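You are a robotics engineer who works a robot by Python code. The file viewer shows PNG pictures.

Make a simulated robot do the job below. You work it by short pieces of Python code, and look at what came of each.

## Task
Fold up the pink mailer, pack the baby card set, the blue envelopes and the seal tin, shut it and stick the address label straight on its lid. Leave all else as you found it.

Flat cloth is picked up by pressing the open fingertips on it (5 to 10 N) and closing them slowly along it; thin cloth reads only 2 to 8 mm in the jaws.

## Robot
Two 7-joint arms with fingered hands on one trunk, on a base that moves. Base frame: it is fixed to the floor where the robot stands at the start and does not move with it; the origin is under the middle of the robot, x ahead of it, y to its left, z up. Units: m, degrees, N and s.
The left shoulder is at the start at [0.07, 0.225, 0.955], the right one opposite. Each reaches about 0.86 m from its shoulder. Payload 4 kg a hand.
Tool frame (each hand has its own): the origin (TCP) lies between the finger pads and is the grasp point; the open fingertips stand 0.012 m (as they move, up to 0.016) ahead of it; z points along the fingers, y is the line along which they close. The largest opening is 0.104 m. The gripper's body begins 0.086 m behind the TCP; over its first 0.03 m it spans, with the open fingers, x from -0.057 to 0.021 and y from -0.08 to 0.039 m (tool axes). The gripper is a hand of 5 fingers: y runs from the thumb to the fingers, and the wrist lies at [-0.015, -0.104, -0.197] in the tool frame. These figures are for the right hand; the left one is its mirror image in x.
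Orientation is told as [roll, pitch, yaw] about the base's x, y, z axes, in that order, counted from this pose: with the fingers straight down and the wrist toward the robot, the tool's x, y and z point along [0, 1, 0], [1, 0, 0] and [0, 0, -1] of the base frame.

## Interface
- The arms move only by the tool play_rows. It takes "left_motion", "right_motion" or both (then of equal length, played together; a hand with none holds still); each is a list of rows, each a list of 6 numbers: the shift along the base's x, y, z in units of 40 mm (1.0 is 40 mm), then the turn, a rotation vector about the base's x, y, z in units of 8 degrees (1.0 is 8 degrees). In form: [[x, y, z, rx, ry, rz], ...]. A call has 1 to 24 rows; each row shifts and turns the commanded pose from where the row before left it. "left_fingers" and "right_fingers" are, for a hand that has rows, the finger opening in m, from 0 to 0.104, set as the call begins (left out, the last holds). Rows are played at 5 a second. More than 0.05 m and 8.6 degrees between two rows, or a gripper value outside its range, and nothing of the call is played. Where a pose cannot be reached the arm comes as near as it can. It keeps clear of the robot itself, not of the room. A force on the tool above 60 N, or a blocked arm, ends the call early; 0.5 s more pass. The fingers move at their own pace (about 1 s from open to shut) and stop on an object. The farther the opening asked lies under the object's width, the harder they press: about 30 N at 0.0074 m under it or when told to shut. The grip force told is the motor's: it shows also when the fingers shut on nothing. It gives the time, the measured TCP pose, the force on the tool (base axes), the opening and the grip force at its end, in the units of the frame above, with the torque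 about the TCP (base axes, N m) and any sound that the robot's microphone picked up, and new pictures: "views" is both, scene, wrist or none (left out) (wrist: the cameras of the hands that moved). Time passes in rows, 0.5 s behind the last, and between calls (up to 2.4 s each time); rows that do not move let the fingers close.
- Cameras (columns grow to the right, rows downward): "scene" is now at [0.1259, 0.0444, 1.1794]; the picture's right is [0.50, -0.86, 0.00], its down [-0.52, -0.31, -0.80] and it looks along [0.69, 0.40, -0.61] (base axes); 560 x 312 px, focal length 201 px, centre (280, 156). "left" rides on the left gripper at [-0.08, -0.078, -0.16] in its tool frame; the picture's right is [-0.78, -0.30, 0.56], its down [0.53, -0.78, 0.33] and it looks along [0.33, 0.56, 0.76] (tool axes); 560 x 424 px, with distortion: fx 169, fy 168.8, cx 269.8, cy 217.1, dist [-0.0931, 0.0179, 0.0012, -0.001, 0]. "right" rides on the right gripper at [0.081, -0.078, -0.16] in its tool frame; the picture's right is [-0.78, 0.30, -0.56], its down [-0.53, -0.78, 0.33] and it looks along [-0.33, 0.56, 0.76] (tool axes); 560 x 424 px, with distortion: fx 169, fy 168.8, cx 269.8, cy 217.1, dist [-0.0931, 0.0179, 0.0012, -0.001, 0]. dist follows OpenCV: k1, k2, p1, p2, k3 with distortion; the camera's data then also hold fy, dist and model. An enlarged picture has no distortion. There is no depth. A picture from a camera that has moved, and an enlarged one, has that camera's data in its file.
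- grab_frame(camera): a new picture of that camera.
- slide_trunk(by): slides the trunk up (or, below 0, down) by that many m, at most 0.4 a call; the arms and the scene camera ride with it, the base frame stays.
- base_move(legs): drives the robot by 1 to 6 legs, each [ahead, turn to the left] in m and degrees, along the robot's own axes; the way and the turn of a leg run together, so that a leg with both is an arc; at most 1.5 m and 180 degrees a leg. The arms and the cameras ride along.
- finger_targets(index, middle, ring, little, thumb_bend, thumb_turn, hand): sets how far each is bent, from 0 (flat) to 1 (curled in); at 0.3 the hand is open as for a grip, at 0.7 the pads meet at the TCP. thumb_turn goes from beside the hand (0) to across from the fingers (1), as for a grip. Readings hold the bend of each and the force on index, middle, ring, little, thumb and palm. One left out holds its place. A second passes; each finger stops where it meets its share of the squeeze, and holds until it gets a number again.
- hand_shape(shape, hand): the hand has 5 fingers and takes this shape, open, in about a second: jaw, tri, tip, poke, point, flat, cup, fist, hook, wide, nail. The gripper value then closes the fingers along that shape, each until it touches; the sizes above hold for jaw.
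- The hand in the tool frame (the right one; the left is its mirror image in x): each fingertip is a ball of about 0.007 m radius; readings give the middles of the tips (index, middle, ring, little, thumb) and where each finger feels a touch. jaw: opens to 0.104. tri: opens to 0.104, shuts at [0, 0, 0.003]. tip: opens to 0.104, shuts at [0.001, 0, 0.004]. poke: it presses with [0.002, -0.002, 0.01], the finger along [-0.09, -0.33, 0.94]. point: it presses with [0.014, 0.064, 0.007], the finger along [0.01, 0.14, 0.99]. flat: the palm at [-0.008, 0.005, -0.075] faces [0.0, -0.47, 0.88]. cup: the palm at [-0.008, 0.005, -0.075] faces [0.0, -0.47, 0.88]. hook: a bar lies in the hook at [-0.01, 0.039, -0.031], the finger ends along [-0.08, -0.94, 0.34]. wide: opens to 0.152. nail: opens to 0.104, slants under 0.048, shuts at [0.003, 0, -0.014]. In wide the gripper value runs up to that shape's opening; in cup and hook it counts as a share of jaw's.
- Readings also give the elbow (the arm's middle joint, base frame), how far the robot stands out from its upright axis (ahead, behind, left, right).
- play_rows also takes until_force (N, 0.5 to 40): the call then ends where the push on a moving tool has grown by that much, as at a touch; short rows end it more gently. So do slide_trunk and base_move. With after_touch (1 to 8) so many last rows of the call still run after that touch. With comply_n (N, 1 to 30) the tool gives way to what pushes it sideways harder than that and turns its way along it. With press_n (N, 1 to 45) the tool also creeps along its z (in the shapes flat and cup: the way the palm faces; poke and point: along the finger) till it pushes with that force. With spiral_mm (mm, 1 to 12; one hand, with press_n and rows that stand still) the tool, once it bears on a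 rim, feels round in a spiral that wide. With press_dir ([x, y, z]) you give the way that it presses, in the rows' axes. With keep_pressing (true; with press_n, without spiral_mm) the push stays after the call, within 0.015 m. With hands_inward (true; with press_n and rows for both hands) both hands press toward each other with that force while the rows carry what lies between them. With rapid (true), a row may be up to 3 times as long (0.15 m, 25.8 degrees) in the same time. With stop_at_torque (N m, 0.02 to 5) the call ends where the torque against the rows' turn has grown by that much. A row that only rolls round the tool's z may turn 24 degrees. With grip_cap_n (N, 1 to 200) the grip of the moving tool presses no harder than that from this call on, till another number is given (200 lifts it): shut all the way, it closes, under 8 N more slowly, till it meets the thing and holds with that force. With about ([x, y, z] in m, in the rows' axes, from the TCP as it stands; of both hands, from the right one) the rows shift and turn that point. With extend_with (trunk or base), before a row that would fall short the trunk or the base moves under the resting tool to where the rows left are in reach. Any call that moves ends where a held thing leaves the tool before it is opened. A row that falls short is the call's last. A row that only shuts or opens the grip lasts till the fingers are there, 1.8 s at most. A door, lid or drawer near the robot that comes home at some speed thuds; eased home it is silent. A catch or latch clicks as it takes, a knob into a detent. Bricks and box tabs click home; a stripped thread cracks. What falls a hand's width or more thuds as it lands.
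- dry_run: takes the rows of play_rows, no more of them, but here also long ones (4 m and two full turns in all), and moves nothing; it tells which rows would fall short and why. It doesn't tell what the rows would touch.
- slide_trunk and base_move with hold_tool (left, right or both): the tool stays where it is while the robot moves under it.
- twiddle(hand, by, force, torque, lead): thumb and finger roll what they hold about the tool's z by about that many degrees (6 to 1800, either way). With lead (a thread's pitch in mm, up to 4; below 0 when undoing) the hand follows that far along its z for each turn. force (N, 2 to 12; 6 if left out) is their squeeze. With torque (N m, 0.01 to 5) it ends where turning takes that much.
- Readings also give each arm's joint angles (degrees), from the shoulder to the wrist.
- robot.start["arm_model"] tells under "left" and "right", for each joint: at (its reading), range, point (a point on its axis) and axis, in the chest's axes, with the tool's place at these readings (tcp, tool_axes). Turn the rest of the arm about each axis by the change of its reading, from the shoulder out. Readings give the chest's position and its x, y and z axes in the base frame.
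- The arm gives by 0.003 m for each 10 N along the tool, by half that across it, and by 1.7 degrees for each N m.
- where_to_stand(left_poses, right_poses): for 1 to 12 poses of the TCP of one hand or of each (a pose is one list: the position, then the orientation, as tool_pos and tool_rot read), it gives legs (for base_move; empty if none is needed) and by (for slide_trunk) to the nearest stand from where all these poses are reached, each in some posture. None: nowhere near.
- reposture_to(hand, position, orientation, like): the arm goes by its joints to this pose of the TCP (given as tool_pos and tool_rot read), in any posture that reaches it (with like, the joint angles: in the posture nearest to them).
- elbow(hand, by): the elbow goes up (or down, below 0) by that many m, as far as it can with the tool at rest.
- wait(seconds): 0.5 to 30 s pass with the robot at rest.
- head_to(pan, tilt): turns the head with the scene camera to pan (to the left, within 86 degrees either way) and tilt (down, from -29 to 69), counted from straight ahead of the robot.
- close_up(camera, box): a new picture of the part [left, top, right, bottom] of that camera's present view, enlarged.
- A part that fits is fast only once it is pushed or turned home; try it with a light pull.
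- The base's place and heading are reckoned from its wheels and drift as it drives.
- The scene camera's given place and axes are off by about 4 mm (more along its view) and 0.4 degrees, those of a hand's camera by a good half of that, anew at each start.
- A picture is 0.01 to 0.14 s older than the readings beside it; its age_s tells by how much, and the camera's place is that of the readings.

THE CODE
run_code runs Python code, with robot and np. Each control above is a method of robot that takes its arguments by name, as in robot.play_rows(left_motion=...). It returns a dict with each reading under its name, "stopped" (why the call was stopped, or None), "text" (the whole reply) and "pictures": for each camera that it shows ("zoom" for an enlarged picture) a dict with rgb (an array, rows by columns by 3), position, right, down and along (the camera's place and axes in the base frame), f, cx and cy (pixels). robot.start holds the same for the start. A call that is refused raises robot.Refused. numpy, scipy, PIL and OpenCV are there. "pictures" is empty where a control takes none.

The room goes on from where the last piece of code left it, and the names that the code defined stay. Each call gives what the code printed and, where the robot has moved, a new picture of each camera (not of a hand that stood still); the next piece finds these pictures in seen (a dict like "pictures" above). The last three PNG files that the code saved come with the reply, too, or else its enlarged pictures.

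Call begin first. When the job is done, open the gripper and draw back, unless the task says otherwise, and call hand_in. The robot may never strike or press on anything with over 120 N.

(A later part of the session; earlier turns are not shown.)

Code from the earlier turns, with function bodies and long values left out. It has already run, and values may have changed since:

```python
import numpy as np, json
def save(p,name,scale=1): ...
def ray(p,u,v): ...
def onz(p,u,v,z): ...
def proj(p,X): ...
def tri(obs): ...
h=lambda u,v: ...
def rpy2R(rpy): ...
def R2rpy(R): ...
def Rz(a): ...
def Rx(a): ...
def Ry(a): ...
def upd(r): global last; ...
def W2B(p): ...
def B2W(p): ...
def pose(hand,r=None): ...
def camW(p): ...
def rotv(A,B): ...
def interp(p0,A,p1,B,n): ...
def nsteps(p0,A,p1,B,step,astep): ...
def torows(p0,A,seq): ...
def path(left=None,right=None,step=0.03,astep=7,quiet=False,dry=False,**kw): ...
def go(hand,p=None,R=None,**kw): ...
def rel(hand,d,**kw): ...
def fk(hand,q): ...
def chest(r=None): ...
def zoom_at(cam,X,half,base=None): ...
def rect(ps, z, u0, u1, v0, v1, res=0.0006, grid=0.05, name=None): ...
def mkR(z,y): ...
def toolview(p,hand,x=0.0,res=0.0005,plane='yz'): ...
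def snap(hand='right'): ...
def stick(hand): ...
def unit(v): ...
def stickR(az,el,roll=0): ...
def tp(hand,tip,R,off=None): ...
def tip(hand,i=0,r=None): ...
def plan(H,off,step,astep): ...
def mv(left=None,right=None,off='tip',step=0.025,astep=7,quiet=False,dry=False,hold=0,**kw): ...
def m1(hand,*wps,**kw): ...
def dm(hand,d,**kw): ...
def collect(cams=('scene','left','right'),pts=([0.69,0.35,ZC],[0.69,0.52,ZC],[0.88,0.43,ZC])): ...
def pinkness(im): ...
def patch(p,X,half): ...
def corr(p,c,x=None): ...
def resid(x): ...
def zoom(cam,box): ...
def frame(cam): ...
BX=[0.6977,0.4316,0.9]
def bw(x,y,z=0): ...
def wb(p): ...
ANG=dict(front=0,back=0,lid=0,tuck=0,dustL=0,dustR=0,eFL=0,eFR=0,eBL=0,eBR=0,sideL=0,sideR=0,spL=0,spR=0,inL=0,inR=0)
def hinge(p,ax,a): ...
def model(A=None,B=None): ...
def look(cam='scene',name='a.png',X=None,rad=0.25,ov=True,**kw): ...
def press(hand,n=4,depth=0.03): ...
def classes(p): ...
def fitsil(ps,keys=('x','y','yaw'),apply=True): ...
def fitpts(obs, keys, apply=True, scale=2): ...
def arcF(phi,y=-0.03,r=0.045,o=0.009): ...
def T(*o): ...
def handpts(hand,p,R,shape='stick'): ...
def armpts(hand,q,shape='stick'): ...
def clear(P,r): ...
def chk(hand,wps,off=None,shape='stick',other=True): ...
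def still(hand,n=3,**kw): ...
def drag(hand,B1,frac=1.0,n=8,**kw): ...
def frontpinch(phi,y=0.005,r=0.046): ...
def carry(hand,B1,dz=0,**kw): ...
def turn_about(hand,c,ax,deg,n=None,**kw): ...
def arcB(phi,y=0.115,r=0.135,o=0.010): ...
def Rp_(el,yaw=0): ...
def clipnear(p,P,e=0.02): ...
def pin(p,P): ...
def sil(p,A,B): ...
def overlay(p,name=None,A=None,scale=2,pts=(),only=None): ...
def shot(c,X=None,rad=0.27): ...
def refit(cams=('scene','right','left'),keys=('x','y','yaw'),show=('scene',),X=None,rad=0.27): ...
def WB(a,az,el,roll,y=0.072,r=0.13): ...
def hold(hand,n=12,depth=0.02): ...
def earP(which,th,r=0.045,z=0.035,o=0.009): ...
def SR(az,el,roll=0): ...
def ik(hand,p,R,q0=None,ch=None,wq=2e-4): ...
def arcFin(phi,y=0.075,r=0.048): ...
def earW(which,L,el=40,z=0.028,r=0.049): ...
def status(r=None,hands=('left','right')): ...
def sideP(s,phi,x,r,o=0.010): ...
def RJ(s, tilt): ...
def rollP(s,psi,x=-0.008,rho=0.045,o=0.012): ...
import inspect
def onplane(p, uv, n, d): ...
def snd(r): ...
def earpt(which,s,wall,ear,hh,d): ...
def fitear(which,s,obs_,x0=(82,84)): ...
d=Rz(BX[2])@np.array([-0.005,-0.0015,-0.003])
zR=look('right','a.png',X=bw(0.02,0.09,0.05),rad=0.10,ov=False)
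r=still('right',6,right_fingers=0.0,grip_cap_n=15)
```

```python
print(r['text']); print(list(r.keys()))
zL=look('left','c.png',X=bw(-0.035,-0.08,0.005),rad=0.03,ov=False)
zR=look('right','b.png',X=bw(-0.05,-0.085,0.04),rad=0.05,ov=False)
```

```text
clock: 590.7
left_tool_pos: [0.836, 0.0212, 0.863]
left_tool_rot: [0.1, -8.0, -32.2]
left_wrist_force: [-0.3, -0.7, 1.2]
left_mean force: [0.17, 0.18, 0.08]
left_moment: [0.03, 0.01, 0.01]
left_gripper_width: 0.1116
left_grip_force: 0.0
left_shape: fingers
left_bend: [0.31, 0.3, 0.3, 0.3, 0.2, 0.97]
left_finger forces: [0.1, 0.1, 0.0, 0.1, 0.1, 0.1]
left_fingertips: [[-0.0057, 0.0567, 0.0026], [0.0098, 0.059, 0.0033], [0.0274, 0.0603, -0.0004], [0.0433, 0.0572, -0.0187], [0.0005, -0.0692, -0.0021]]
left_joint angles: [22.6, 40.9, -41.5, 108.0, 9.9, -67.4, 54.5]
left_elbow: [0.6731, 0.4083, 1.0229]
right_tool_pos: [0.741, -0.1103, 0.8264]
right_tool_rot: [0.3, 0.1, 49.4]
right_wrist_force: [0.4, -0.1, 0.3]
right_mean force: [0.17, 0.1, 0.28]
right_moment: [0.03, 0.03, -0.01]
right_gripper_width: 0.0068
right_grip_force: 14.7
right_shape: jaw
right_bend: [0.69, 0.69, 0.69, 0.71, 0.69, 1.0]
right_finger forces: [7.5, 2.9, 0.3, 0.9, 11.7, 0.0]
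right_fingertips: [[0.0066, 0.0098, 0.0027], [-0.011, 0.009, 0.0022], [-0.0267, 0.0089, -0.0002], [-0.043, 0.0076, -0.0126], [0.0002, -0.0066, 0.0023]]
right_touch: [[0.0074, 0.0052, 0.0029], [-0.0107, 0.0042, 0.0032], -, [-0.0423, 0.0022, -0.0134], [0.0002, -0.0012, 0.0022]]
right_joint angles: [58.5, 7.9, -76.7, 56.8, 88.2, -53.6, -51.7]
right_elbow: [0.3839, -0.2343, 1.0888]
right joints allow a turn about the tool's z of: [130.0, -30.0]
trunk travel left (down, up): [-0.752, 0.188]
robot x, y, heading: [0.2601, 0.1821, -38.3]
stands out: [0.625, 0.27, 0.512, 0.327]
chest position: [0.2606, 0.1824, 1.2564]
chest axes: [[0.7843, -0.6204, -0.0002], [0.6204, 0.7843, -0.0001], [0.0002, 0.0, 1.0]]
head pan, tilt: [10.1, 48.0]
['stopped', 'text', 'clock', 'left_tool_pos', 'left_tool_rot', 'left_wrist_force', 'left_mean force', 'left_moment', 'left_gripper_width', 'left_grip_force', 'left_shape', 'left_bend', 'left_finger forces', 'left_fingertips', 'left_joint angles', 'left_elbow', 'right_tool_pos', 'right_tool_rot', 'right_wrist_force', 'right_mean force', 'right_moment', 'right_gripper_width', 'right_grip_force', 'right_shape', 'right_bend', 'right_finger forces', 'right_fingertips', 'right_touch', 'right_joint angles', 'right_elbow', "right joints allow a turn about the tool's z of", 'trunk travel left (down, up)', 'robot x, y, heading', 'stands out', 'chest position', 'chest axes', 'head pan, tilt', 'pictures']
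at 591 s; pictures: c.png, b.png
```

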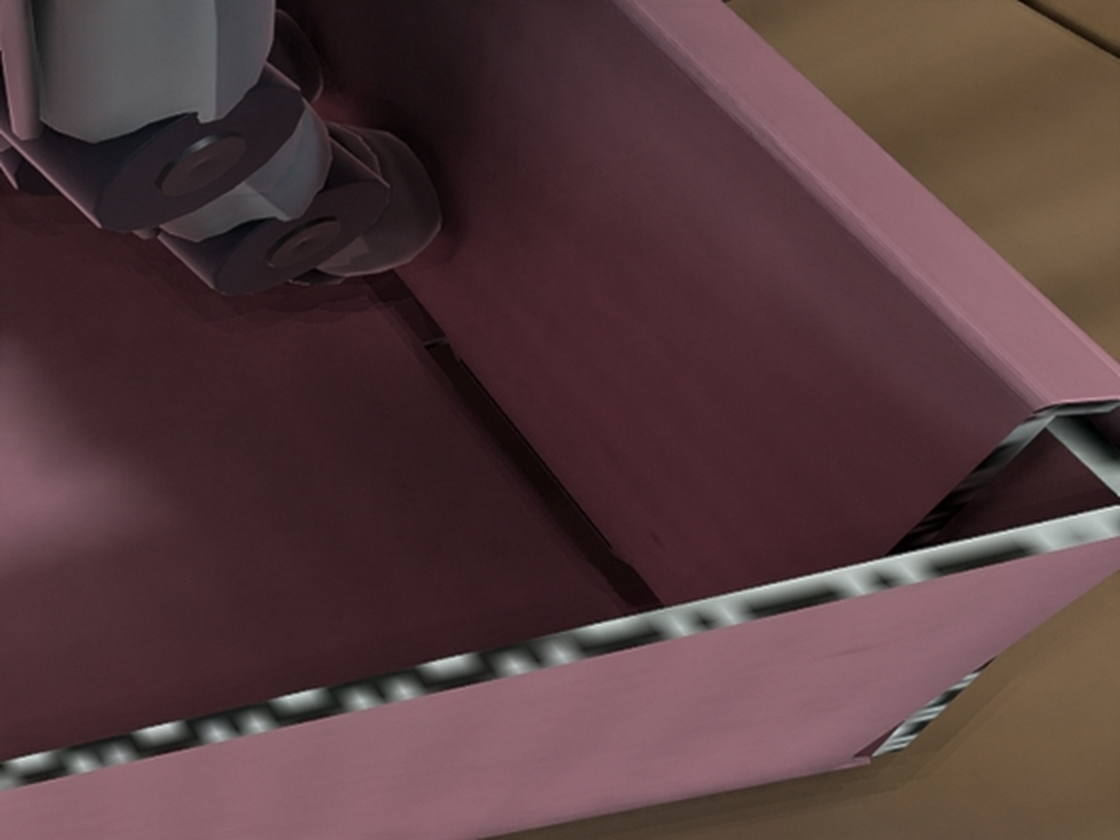

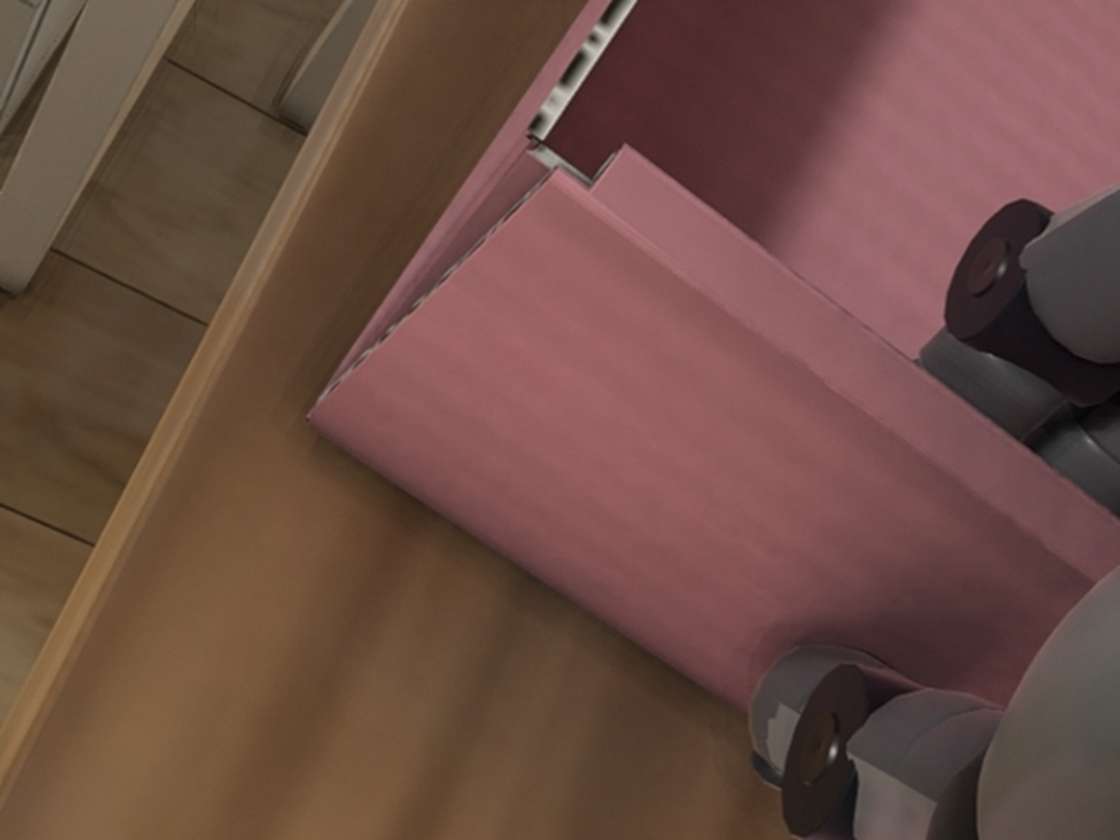

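```python
def snd(r): return [l for l in r['text'].split('\n') if any(w in l.lower() for w in ('sound','click','heard','thud','microph'))]
for i in range(4):
    r=dm('right',[0,0,-0.003],step=0.001,hold=2,right_fingers=0.0,grip_cap_n=15)
    print(snd(r), [wb(tip('right',i)).round(4) for i in (0,4)])
    if snd(r): break
zL=look('left','c.png',X=bw(-0.045,-0.08,0.03),rad=0.06,ov=False)
```

```text
R tcp [0.6605 0.3533 0.8245] tip [0.6545 0.3635 0.8218] F [-1.1 -0.5  3.9] w 0.0065 g 15.2 ff [7.5, 3.0, 0.3, 0.6, 12.7, 0.1] q [58, 8, -76, 56, 88, -54, -52]
[] [array([-0.0135, -0.075 ,  0.0203]), array([-0.0068, -0.0913,  0.0207])]
R tcp [0.6606 0.3535 0.8242] tip [0.6541 0.3624 0.8208] F [-1.9 -1.3  7. ] w 0.0066 g 15.0 ff [7.5, 2.9, 1.0, 0.3, 13.4, 0.1] q [58, 8, -76, 56, 88, -53, -52]
[] [array([-0.0139, -0.0761,  0.0193]), array([-0.0067, -0.0911,  0.0204])]
R tcp [0.6601 0.3538 0.8243] tip [0.6536 0.3628 0.8209] F [-0.9 -1.1 10. ] w 0.0069 g 14.6 ff [8.2, 3.3, 0.9, 0.3, 13.6, 0.1] q [58, 8, -76, 56, 88, -53, -52]
[] [array([-0.0144, -0.0758,  0.0194]), array([-0.0075, -0.0919,  0.0213])]
R tcp [0.6592 0.3548 0.8232] tip [0.6527 0.3638 0.8198] F [-3.  -2.9 15.1] w 0.0071 g 14.9 ff [7.9, 2.9, 0.8, 0.2, 15.3, 0.0] q [58, 7, -76, 56, 88, -53, -53]
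[] [array([-0.0153, -0.0749,  0.0183]), array([-0.0084, -0.091 ,  0.0202])]
at 595 s; pictures: scene, c.png
```

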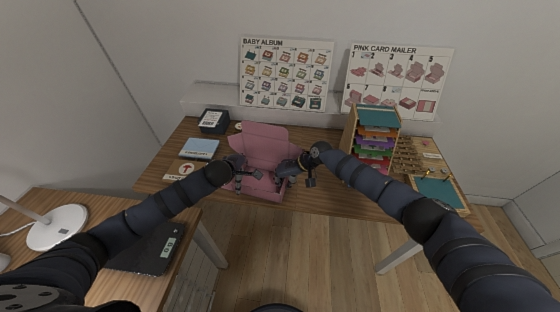

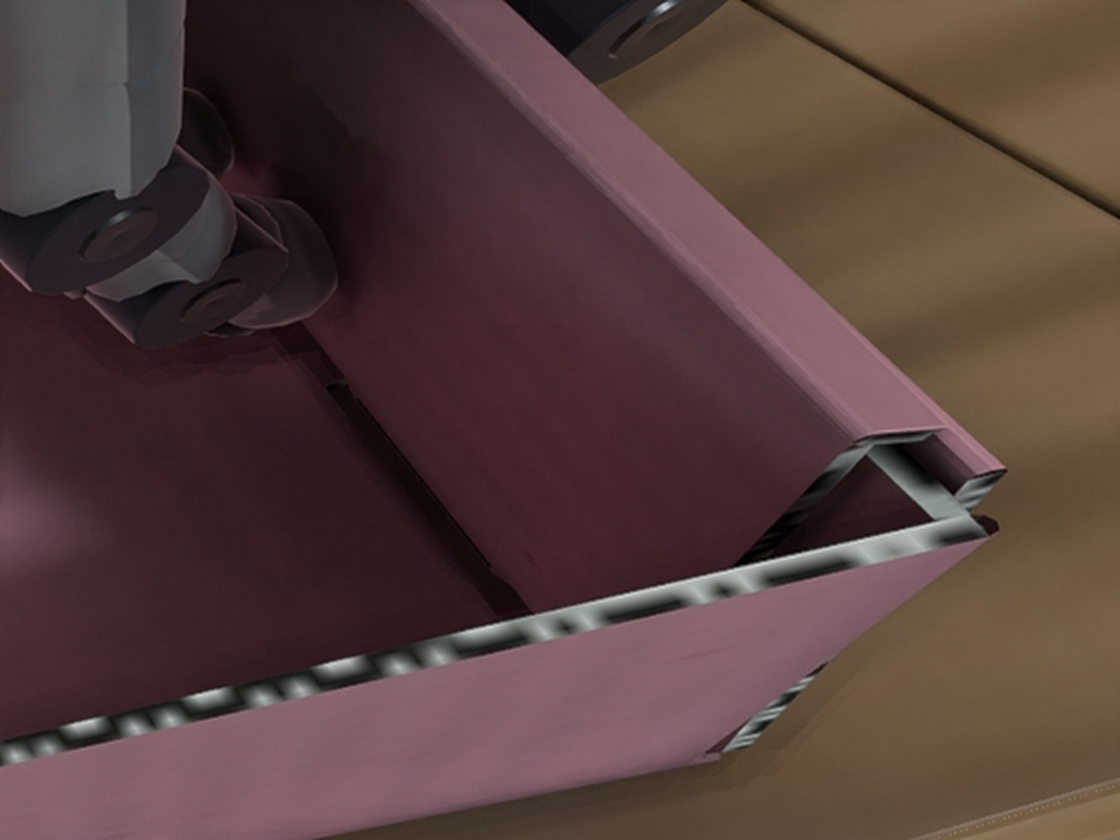

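```python
r=dm('right',[0,0,0.008],step=0.002,hold=1,right_fingers=0.0,grip_cap_n=15)
r=dm('left',[-0.004,0,0.04],step=0.008)
r=dm('left',[-0.06,0,0.01],step=0.015,hold=1)
r=upd(robot.hand_shape(shape='poke',hand='left'));print(r['left_fingertips'])
ps=refit(keys=('x','y','yaw','back'),show=('scene',),rad=0.2)
X=bw(-0.06,-0.09,0.045)
zR=look('right','b.png',X=X,rad=0.04,ov=False)
zL=look('left','c.png',X=X,rad=0.04,ov=False)
```

```text
R tcp [0.66   0.3539 0.8245] tip [0.6535 0.3629 0.8212] F [-1.5 -0.3  4.6] w 0.0073 g 14.5 ff [7.5, 2.9, 0.9, 0.1, 12.5, 0.0] q [58, 8, -76, 56, 88, -54, -52]
L tcp [0.6528 0.5164 0.9021] tip [0.7096 0.5151 0.9074] F [0.1 0.5 0.1] w 0.1119 g 0.0 ff [0.1, 0.0, 0.1, 0.0, 0.0, 0.0] q [25, 42, -40, 113, 14, -73, 53]
L tcp [0.5945 0.5152 0.9125] tip [0.6513 0.514  0.9178] F [-0.3  0.5 -0.9] w 0.1119 g 0.0 ff [0.0, 0.0, 0.0, 0.1, 0.1, 0.0] q [17, 47, -38, 125, 11, -77, 58]
[[-0.0026, 0.0036, 0.0038], [0.0093, -0.0031, -0.0443], [0.0244, -0.0059, -0.0525], [0.0378, -0.0092, -0.055], [-0.0125, 0.0022, -0.0384]]
fit [ 0.6781  0.4479 -6.9963] {'back': np.float64(91.1)} 5338.0
at 602 s; pictures: scene, left, a.png, b.png, c.png
```

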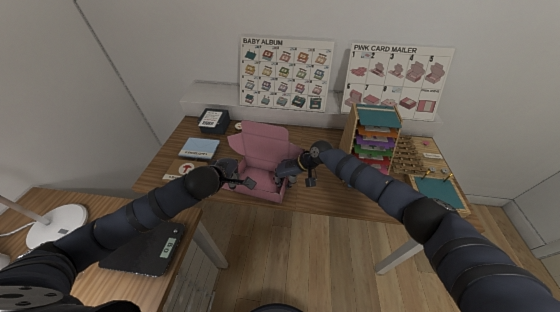

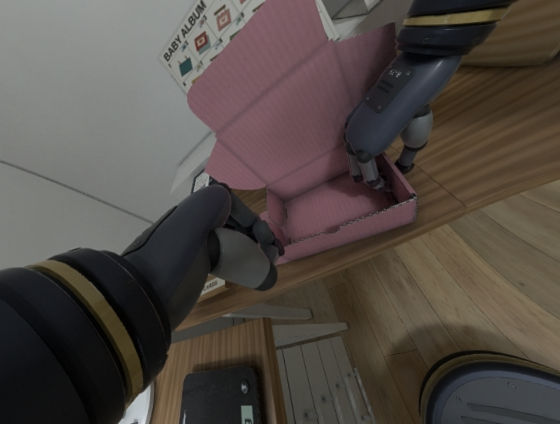

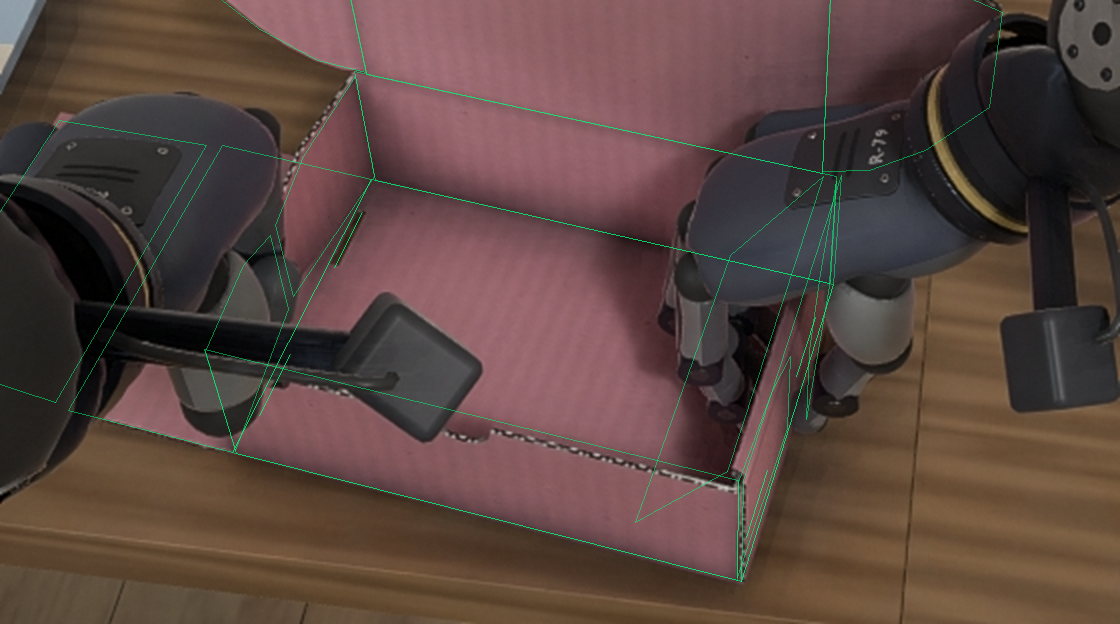

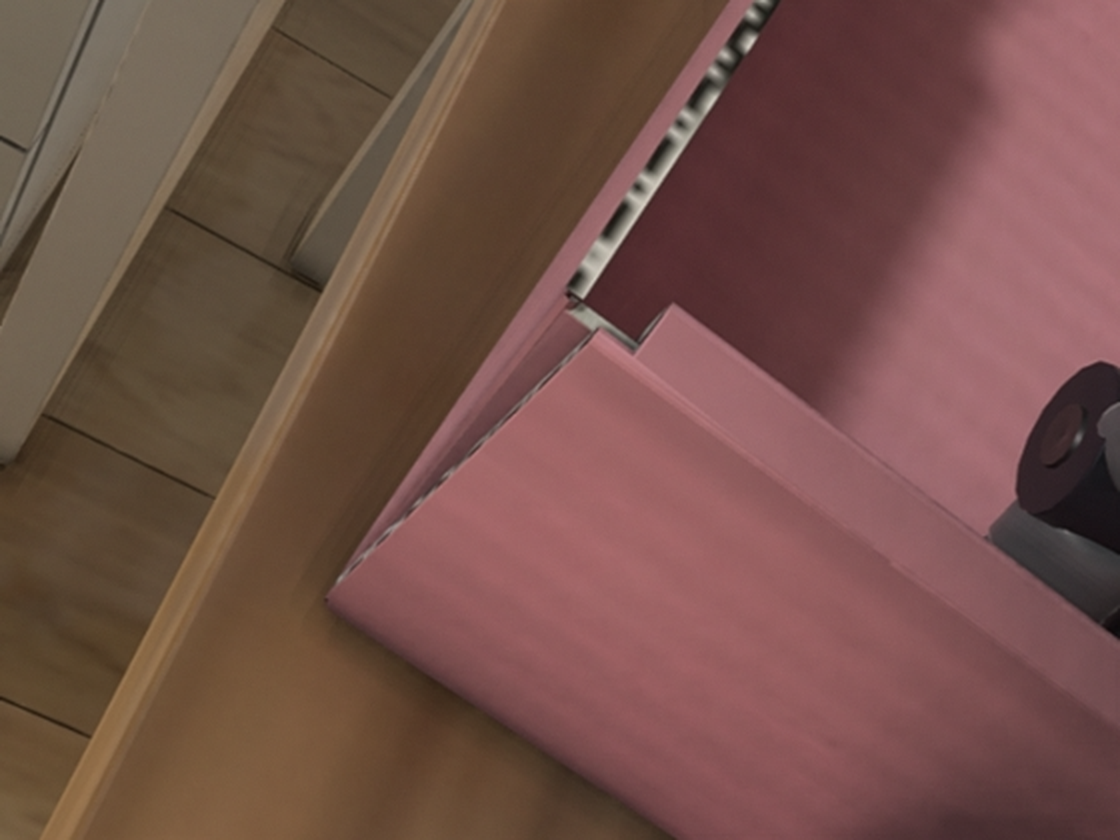

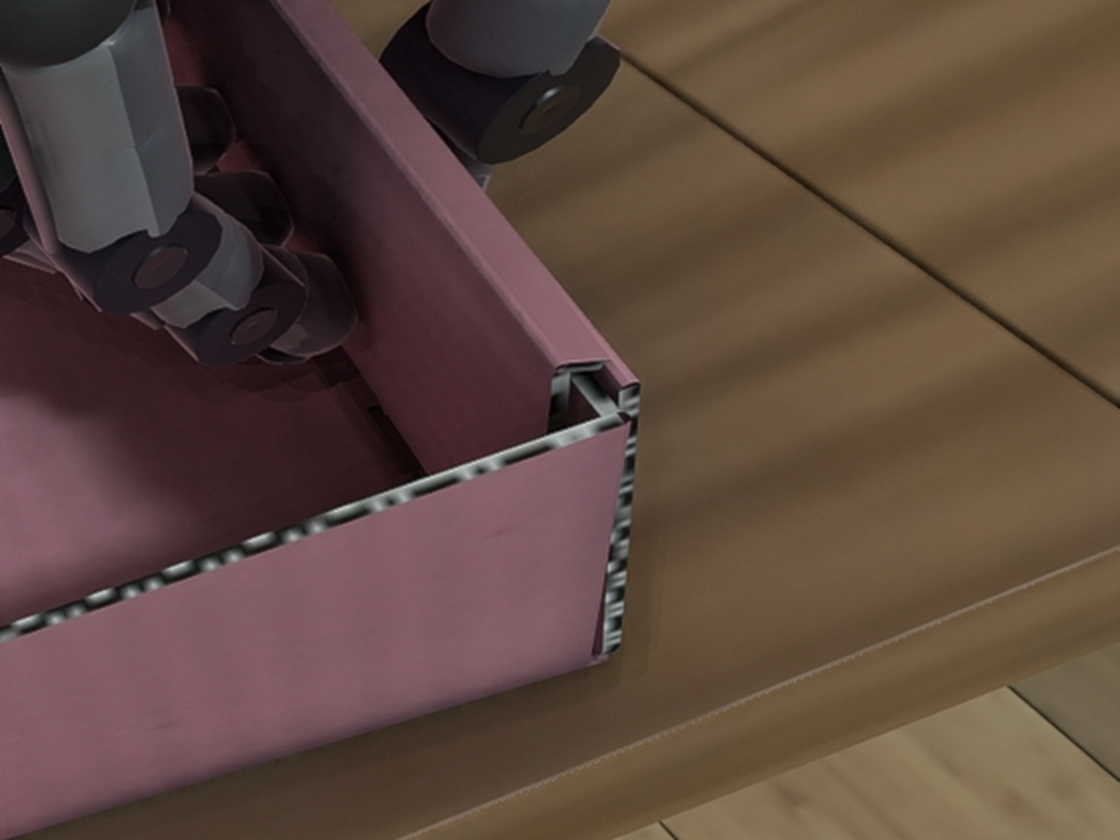

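```python
pts_={'spine_out':((606,360),(636,352)),'spine_in':((558,366),(672,304)),'side_top':((638,384),(598,330)),'side_bot':((618,652),(329,598)),'front_top':((626,418),(568,292))}
PP={}
for k,(a,b) in pts_.items():
    X,e=T((zL,*a),(zR,*b)); PP[k]=X; print(k,wb(X).round(4),np.round(e,4))
PK={'left':np.array([-0.0026,0.0036,0.0038]),'right':np.array([0.0026,0.0036,0.0038])}
sp=wb(PP['spine_in'])
tg=bw(sp[0]+0.009,sp[1]-0.0005,sp[2]+0.007)
Rl=Rp_(62,BX[2]-18)
chk('left',[(tg+[0,0,0.03],Rl),(tg,Rl)],off=PK['left'],shape='x')
```

```text
spine_out [-0.0627 -0.0937  0.0626] [0.001 0.001]
spine_in [-0.0627 -0.0897  0.0648] [0.001 0.001]
side_top [-0.0663 -0.0943  0.0627] [0.0012 0.0012]
side_bot [-0.0658 -0.0948 -0.0006] [0.0011 0.0011]
front_top [-0.0691 -0.0922  0.0617] [0.0009 0.0009]
[0.614 0.365 0.903] [17, 39, -50, 119, -5, -46, 49] err 0.000 0.0 {} other 0.060
[0.614 0.365 0.873] [14, 37, -50, 115, -9, -41, 50] err 0.000 0.0 {} other 0.047
at 602 s; pictures: none, as the robot has not moved
```

```python
r=m1('left',(tg+[-0.02,0.04,0.045],Rl),(tg+[0,0,0.012],Rl),off=PK['left'],step=0.015,hold=2)
print(wb(tip('left',0)).round(4))
zR=look('right','b.png',X=PP['spine_in'],rad=0.06,ov=False)
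zL=look('left','c.png',X=PP['spine_in'],rad=0.06,ov=False)
```

```text
L tcp [0.6087 0.3708 0.8873] tip [0.6097 0.368  0.8848] F [ 0.4 -0.   0. ] w 0.0 g 0.1 ff [0.0, 0.0, 0.0, 0.1, 0.1, 0.0] q [15, 38, -49, 116, -7, -43, 49]
[-0.0581 -0.0876  0.0833]
at 605 s; pictures: scene, left, b.png, c.png
```

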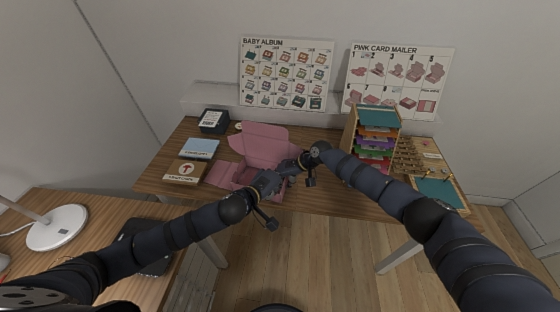

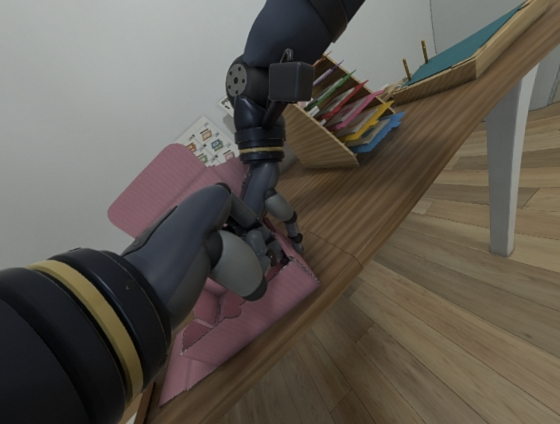

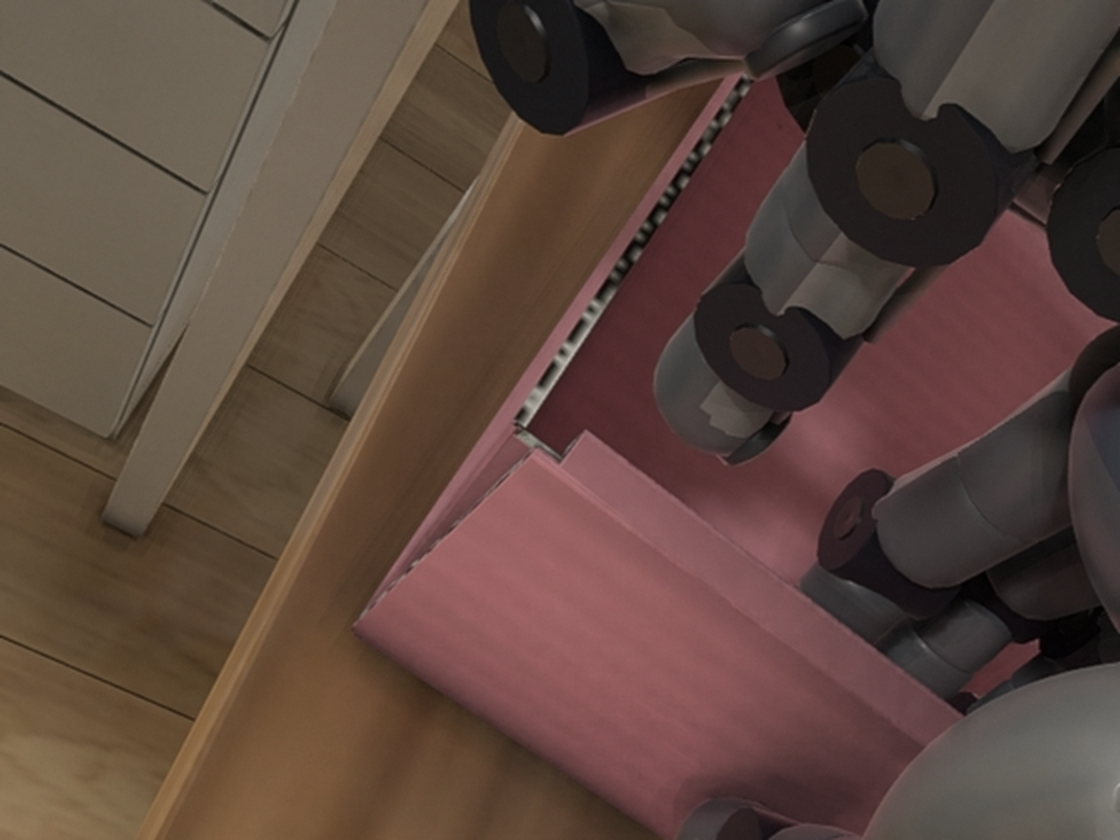

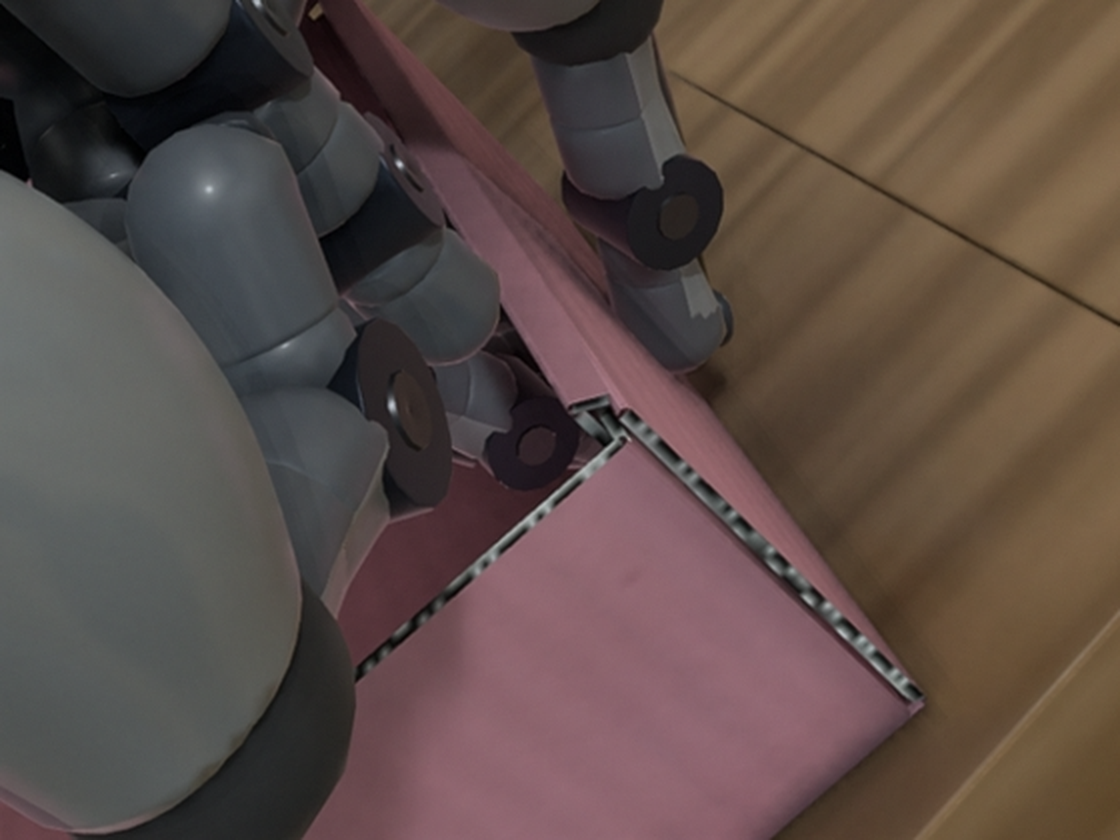

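```python
def tipto(hand,X,i=0,**kw):
    return dm(hand,np.array(X)-tip(hand,i),**kw)
r=tipto('left',bw(-0.052,-0.0908,0.078),step=0.003,hold=2);print(wb(tip('left',0)).round(4))
r=dm('left',[0,0,-0.012],step=0.002,until_force=2.5);print(wb(tip('left',0)).round(4),r['left_touch'][0])
r=still('right',4,right_fingers=0.0,grip_cap_n=5);print(snd(r))
for n in (10,16):
    r=still('left',10,press_n=n,press_dir=[0,0,-1],keep_pressing=True);print(snd(r),wb(tip('left',0)).round(4),r['left_touch'][0])
    if snd(r): break
zR=look('right','b.png',X=PP['spine_in'],rad=0.05,ov=False)
zL=look('left','c.png',X=PP['spine_in'],rad=0.05,ov=False)
```

```text
L tcp [0.6159 0.3666 0.8809] tip [0.617  0.3638 0.8784] F [ 0.1 -0.3 -0.3] w 0.0 g 0.0 ff [0.0, 0.0, 0.0, 0.1, 0.1, 0.0] q [16, 36, -50, 114, -8, -42, 49]
[-0.0504 -0.0909  0.0769]
L tcp [0.616  0.3658 0.8769] tip [0.617  0.3631 0.8744] F [-0.7  0.1  1.6] w 0.0 g 0.1 ff [1.4, 0.1, 0.1, 0.0, 0.0, 0.0] q [15, 36, -49, 114, -8, -41, 49]
  >> stopped in row 5 (left hand): the force on the tool changed by as much as was asked (hand on the other arm); the commanded pose now lies on the row's line, as far along as the tool got ["stopped in row 5 (left hand): the force on the tool changed by as much as was asked (hand on the other arm); the commanded pose now lies on the row's line, as far along as the tool got"]
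[-0.0502 -0.0916  0.0729] [-0.0036, -0.0019, 0.0078]
R tcp [0.6594 0.3544 0.8247] tip [0.6535 0.365  0.8205] F [-1.2 -0.3  1.5] w 0.0057 g 5.4 ff [2.4, 0.7, 0.1, 0.0, 3.5, 0.1] q [58, 8, -76, 56, 88, -54, -52]
[]
L tcp [0.6151 0.3647 0.8754] tip [0.617  0.3615 0.8739] F [-1.5  1.   8.4] w 0.0 g 0.1 ff [9.8, 0.1, 0.0, 0.1, 0.0, 0.1] q [15, 36, -49, 113, -9, -40, 49]
[] [-0.0501 -0.0932  0.0724] [-0.0008, 0.0033, 0.0103]
L tcp [0.6173 0.3652 0.8732] tip [0.6185 0.3626 0.8707] F [ 0.6  0.5 14.7] w 0.0 g 0.0 ff [15.2, 0.0, 0.0, 0.0, 0.0, 0.1] q [14, 36, -49, 113, -10, -39, 49]
  >> None ['heard: click, click']
['heard: click, click'] [-0.0487 -0.0919  0.0692] [-0.002, 0.0024, 0.0103]
at 613 s; pictures: scene, left, b.png, c.png
```

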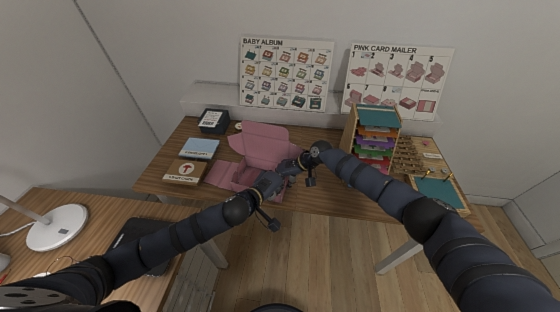

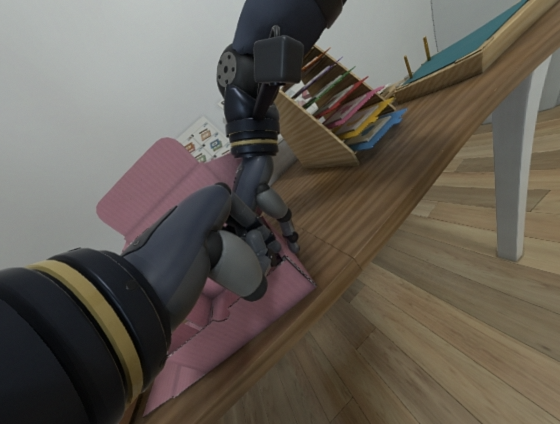

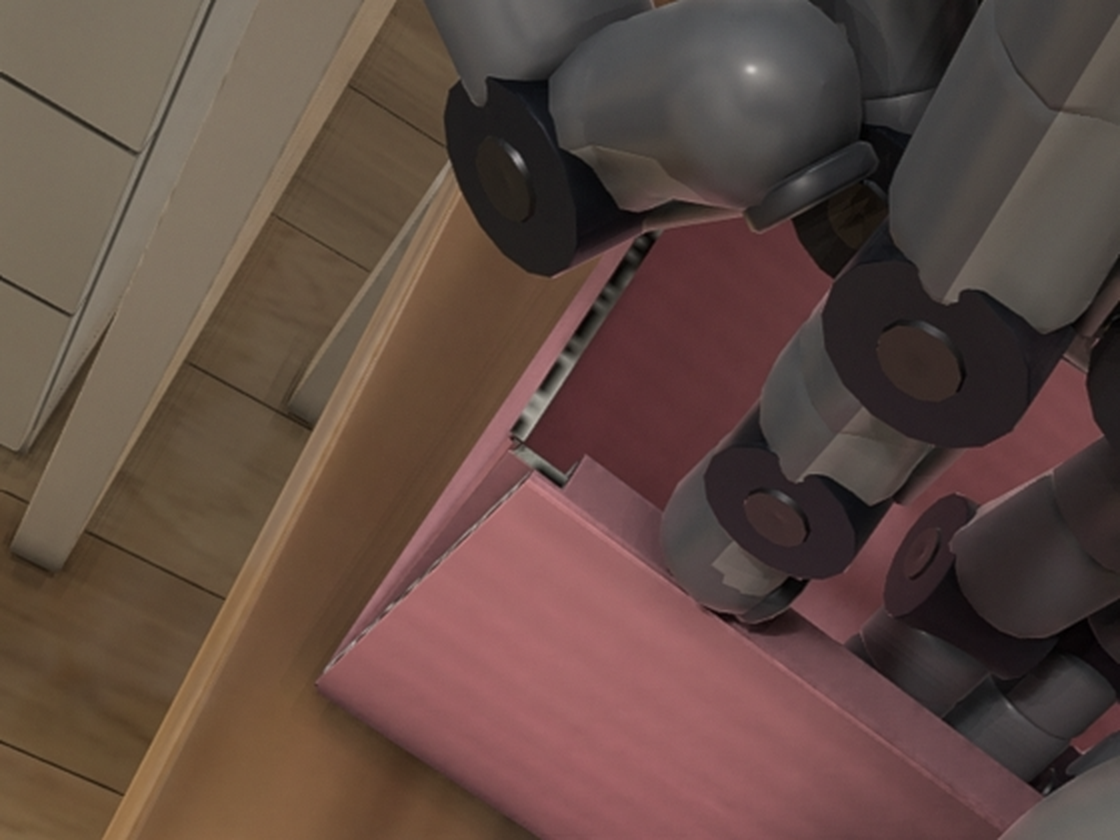

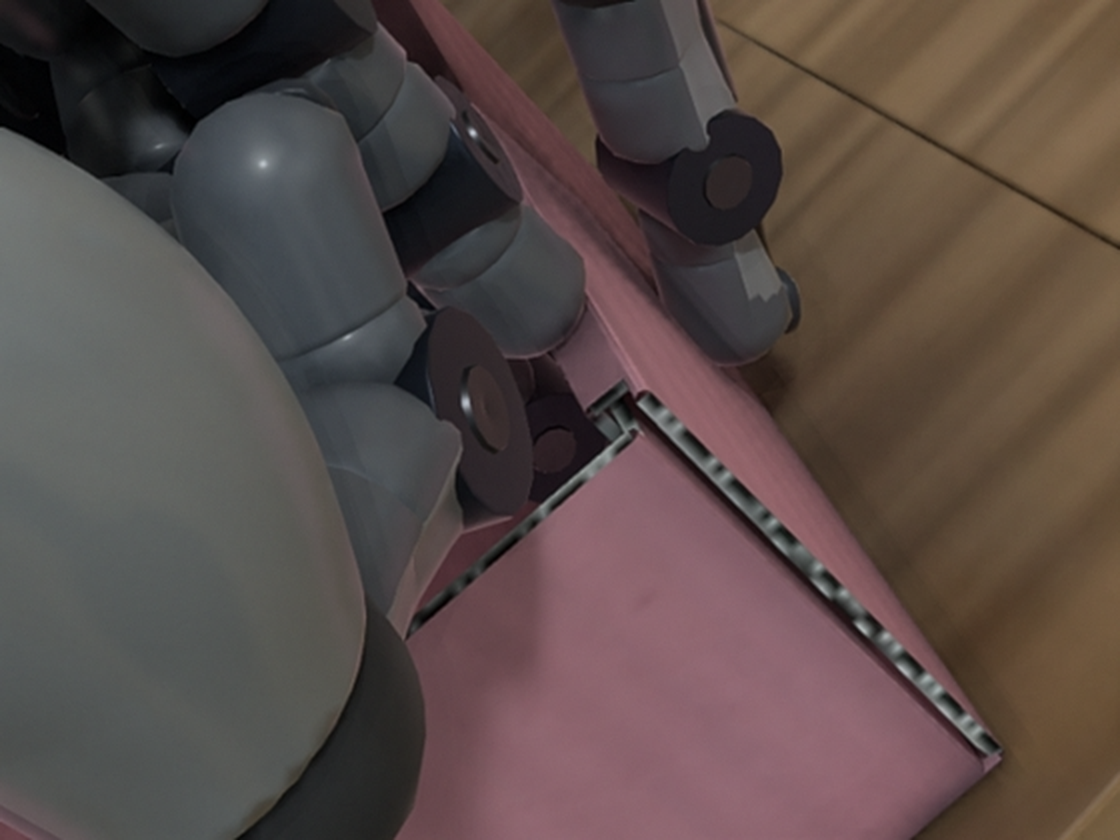

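```python
r=dm('left',[0,0,0.012],step=0.003)
r=dm('left',[-0.03,0.12,0.04],step=0.02)
r=still('right',6,right_fingers=0.03);print(snd(r))
ANG.update(spR=90,inR=90,front=88,back=88,eBR=90,eFR=90)
ps=refit(keys=('x','y','yaw','back'),show=('scene',),rad=0.2)
zL=look('left','c.png',X=bw(-0.02,-0.08,0.03),rad=0.09,ov=False)
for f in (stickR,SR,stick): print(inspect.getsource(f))
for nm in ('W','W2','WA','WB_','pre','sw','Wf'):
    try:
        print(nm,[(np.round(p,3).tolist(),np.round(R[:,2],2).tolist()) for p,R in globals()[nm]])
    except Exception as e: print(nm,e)
```

```text
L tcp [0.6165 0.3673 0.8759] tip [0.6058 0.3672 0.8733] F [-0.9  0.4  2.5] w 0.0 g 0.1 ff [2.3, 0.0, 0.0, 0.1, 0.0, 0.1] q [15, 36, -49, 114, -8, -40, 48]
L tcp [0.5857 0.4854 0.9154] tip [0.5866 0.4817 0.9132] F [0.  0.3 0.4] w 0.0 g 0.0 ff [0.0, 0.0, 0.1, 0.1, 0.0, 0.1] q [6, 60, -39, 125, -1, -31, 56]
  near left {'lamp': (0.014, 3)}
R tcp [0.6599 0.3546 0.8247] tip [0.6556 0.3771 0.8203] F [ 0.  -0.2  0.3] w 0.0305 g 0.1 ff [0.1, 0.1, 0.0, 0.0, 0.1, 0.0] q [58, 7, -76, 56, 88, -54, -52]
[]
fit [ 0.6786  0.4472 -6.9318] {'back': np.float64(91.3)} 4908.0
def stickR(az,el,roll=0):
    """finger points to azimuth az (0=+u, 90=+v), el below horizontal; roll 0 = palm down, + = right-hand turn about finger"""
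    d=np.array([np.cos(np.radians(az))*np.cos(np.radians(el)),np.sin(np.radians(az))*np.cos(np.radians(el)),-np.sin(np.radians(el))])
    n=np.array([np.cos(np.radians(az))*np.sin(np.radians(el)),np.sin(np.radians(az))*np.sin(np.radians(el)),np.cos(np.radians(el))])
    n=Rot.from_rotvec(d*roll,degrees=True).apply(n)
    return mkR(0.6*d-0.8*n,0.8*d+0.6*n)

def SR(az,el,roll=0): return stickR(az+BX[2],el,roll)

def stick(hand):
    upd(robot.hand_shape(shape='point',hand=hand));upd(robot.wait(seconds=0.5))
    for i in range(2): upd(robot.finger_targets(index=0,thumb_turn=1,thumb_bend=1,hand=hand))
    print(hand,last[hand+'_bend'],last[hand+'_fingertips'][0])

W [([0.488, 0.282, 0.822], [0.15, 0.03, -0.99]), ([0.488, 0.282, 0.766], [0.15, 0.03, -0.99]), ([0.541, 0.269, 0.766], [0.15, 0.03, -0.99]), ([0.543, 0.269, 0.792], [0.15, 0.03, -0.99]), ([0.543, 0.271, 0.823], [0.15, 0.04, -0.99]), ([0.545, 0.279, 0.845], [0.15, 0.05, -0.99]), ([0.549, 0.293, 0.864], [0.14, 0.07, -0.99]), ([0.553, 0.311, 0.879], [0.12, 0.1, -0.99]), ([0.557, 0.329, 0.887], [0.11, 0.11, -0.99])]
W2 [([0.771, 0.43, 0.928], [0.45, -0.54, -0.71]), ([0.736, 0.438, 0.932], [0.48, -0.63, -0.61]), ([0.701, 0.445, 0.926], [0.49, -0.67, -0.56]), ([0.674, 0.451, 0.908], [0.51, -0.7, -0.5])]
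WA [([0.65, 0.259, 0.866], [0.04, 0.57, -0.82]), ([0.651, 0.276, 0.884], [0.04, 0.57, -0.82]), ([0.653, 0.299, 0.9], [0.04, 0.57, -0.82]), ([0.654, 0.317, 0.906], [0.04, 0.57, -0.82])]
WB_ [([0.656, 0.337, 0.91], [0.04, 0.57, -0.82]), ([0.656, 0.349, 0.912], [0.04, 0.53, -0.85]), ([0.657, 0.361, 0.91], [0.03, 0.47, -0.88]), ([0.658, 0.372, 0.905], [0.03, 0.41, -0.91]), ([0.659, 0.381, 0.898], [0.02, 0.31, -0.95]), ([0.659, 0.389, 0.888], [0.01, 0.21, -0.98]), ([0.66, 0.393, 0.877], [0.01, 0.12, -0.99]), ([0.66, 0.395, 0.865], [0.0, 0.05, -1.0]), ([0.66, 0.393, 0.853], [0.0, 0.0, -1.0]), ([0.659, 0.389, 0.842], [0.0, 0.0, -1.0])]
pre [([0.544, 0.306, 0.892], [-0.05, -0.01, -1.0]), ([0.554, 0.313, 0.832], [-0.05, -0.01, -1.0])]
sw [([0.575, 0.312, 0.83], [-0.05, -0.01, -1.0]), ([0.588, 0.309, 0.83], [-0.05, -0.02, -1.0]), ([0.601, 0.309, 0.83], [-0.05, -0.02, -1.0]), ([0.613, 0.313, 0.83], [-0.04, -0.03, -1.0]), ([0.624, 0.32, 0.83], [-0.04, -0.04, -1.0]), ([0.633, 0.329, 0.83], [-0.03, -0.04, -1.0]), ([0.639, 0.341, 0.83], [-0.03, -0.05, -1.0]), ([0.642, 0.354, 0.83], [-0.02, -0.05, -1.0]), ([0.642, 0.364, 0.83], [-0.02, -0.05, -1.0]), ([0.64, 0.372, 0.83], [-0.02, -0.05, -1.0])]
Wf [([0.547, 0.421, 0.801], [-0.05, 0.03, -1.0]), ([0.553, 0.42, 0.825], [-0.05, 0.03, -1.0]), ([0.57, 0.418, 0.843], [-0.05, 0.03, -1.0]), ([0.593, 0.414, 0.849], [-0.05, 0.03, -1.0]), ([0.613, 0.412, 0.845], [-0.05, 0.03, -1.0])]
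at 619 s; pictures: scene, right, left, a.png, c.png
```

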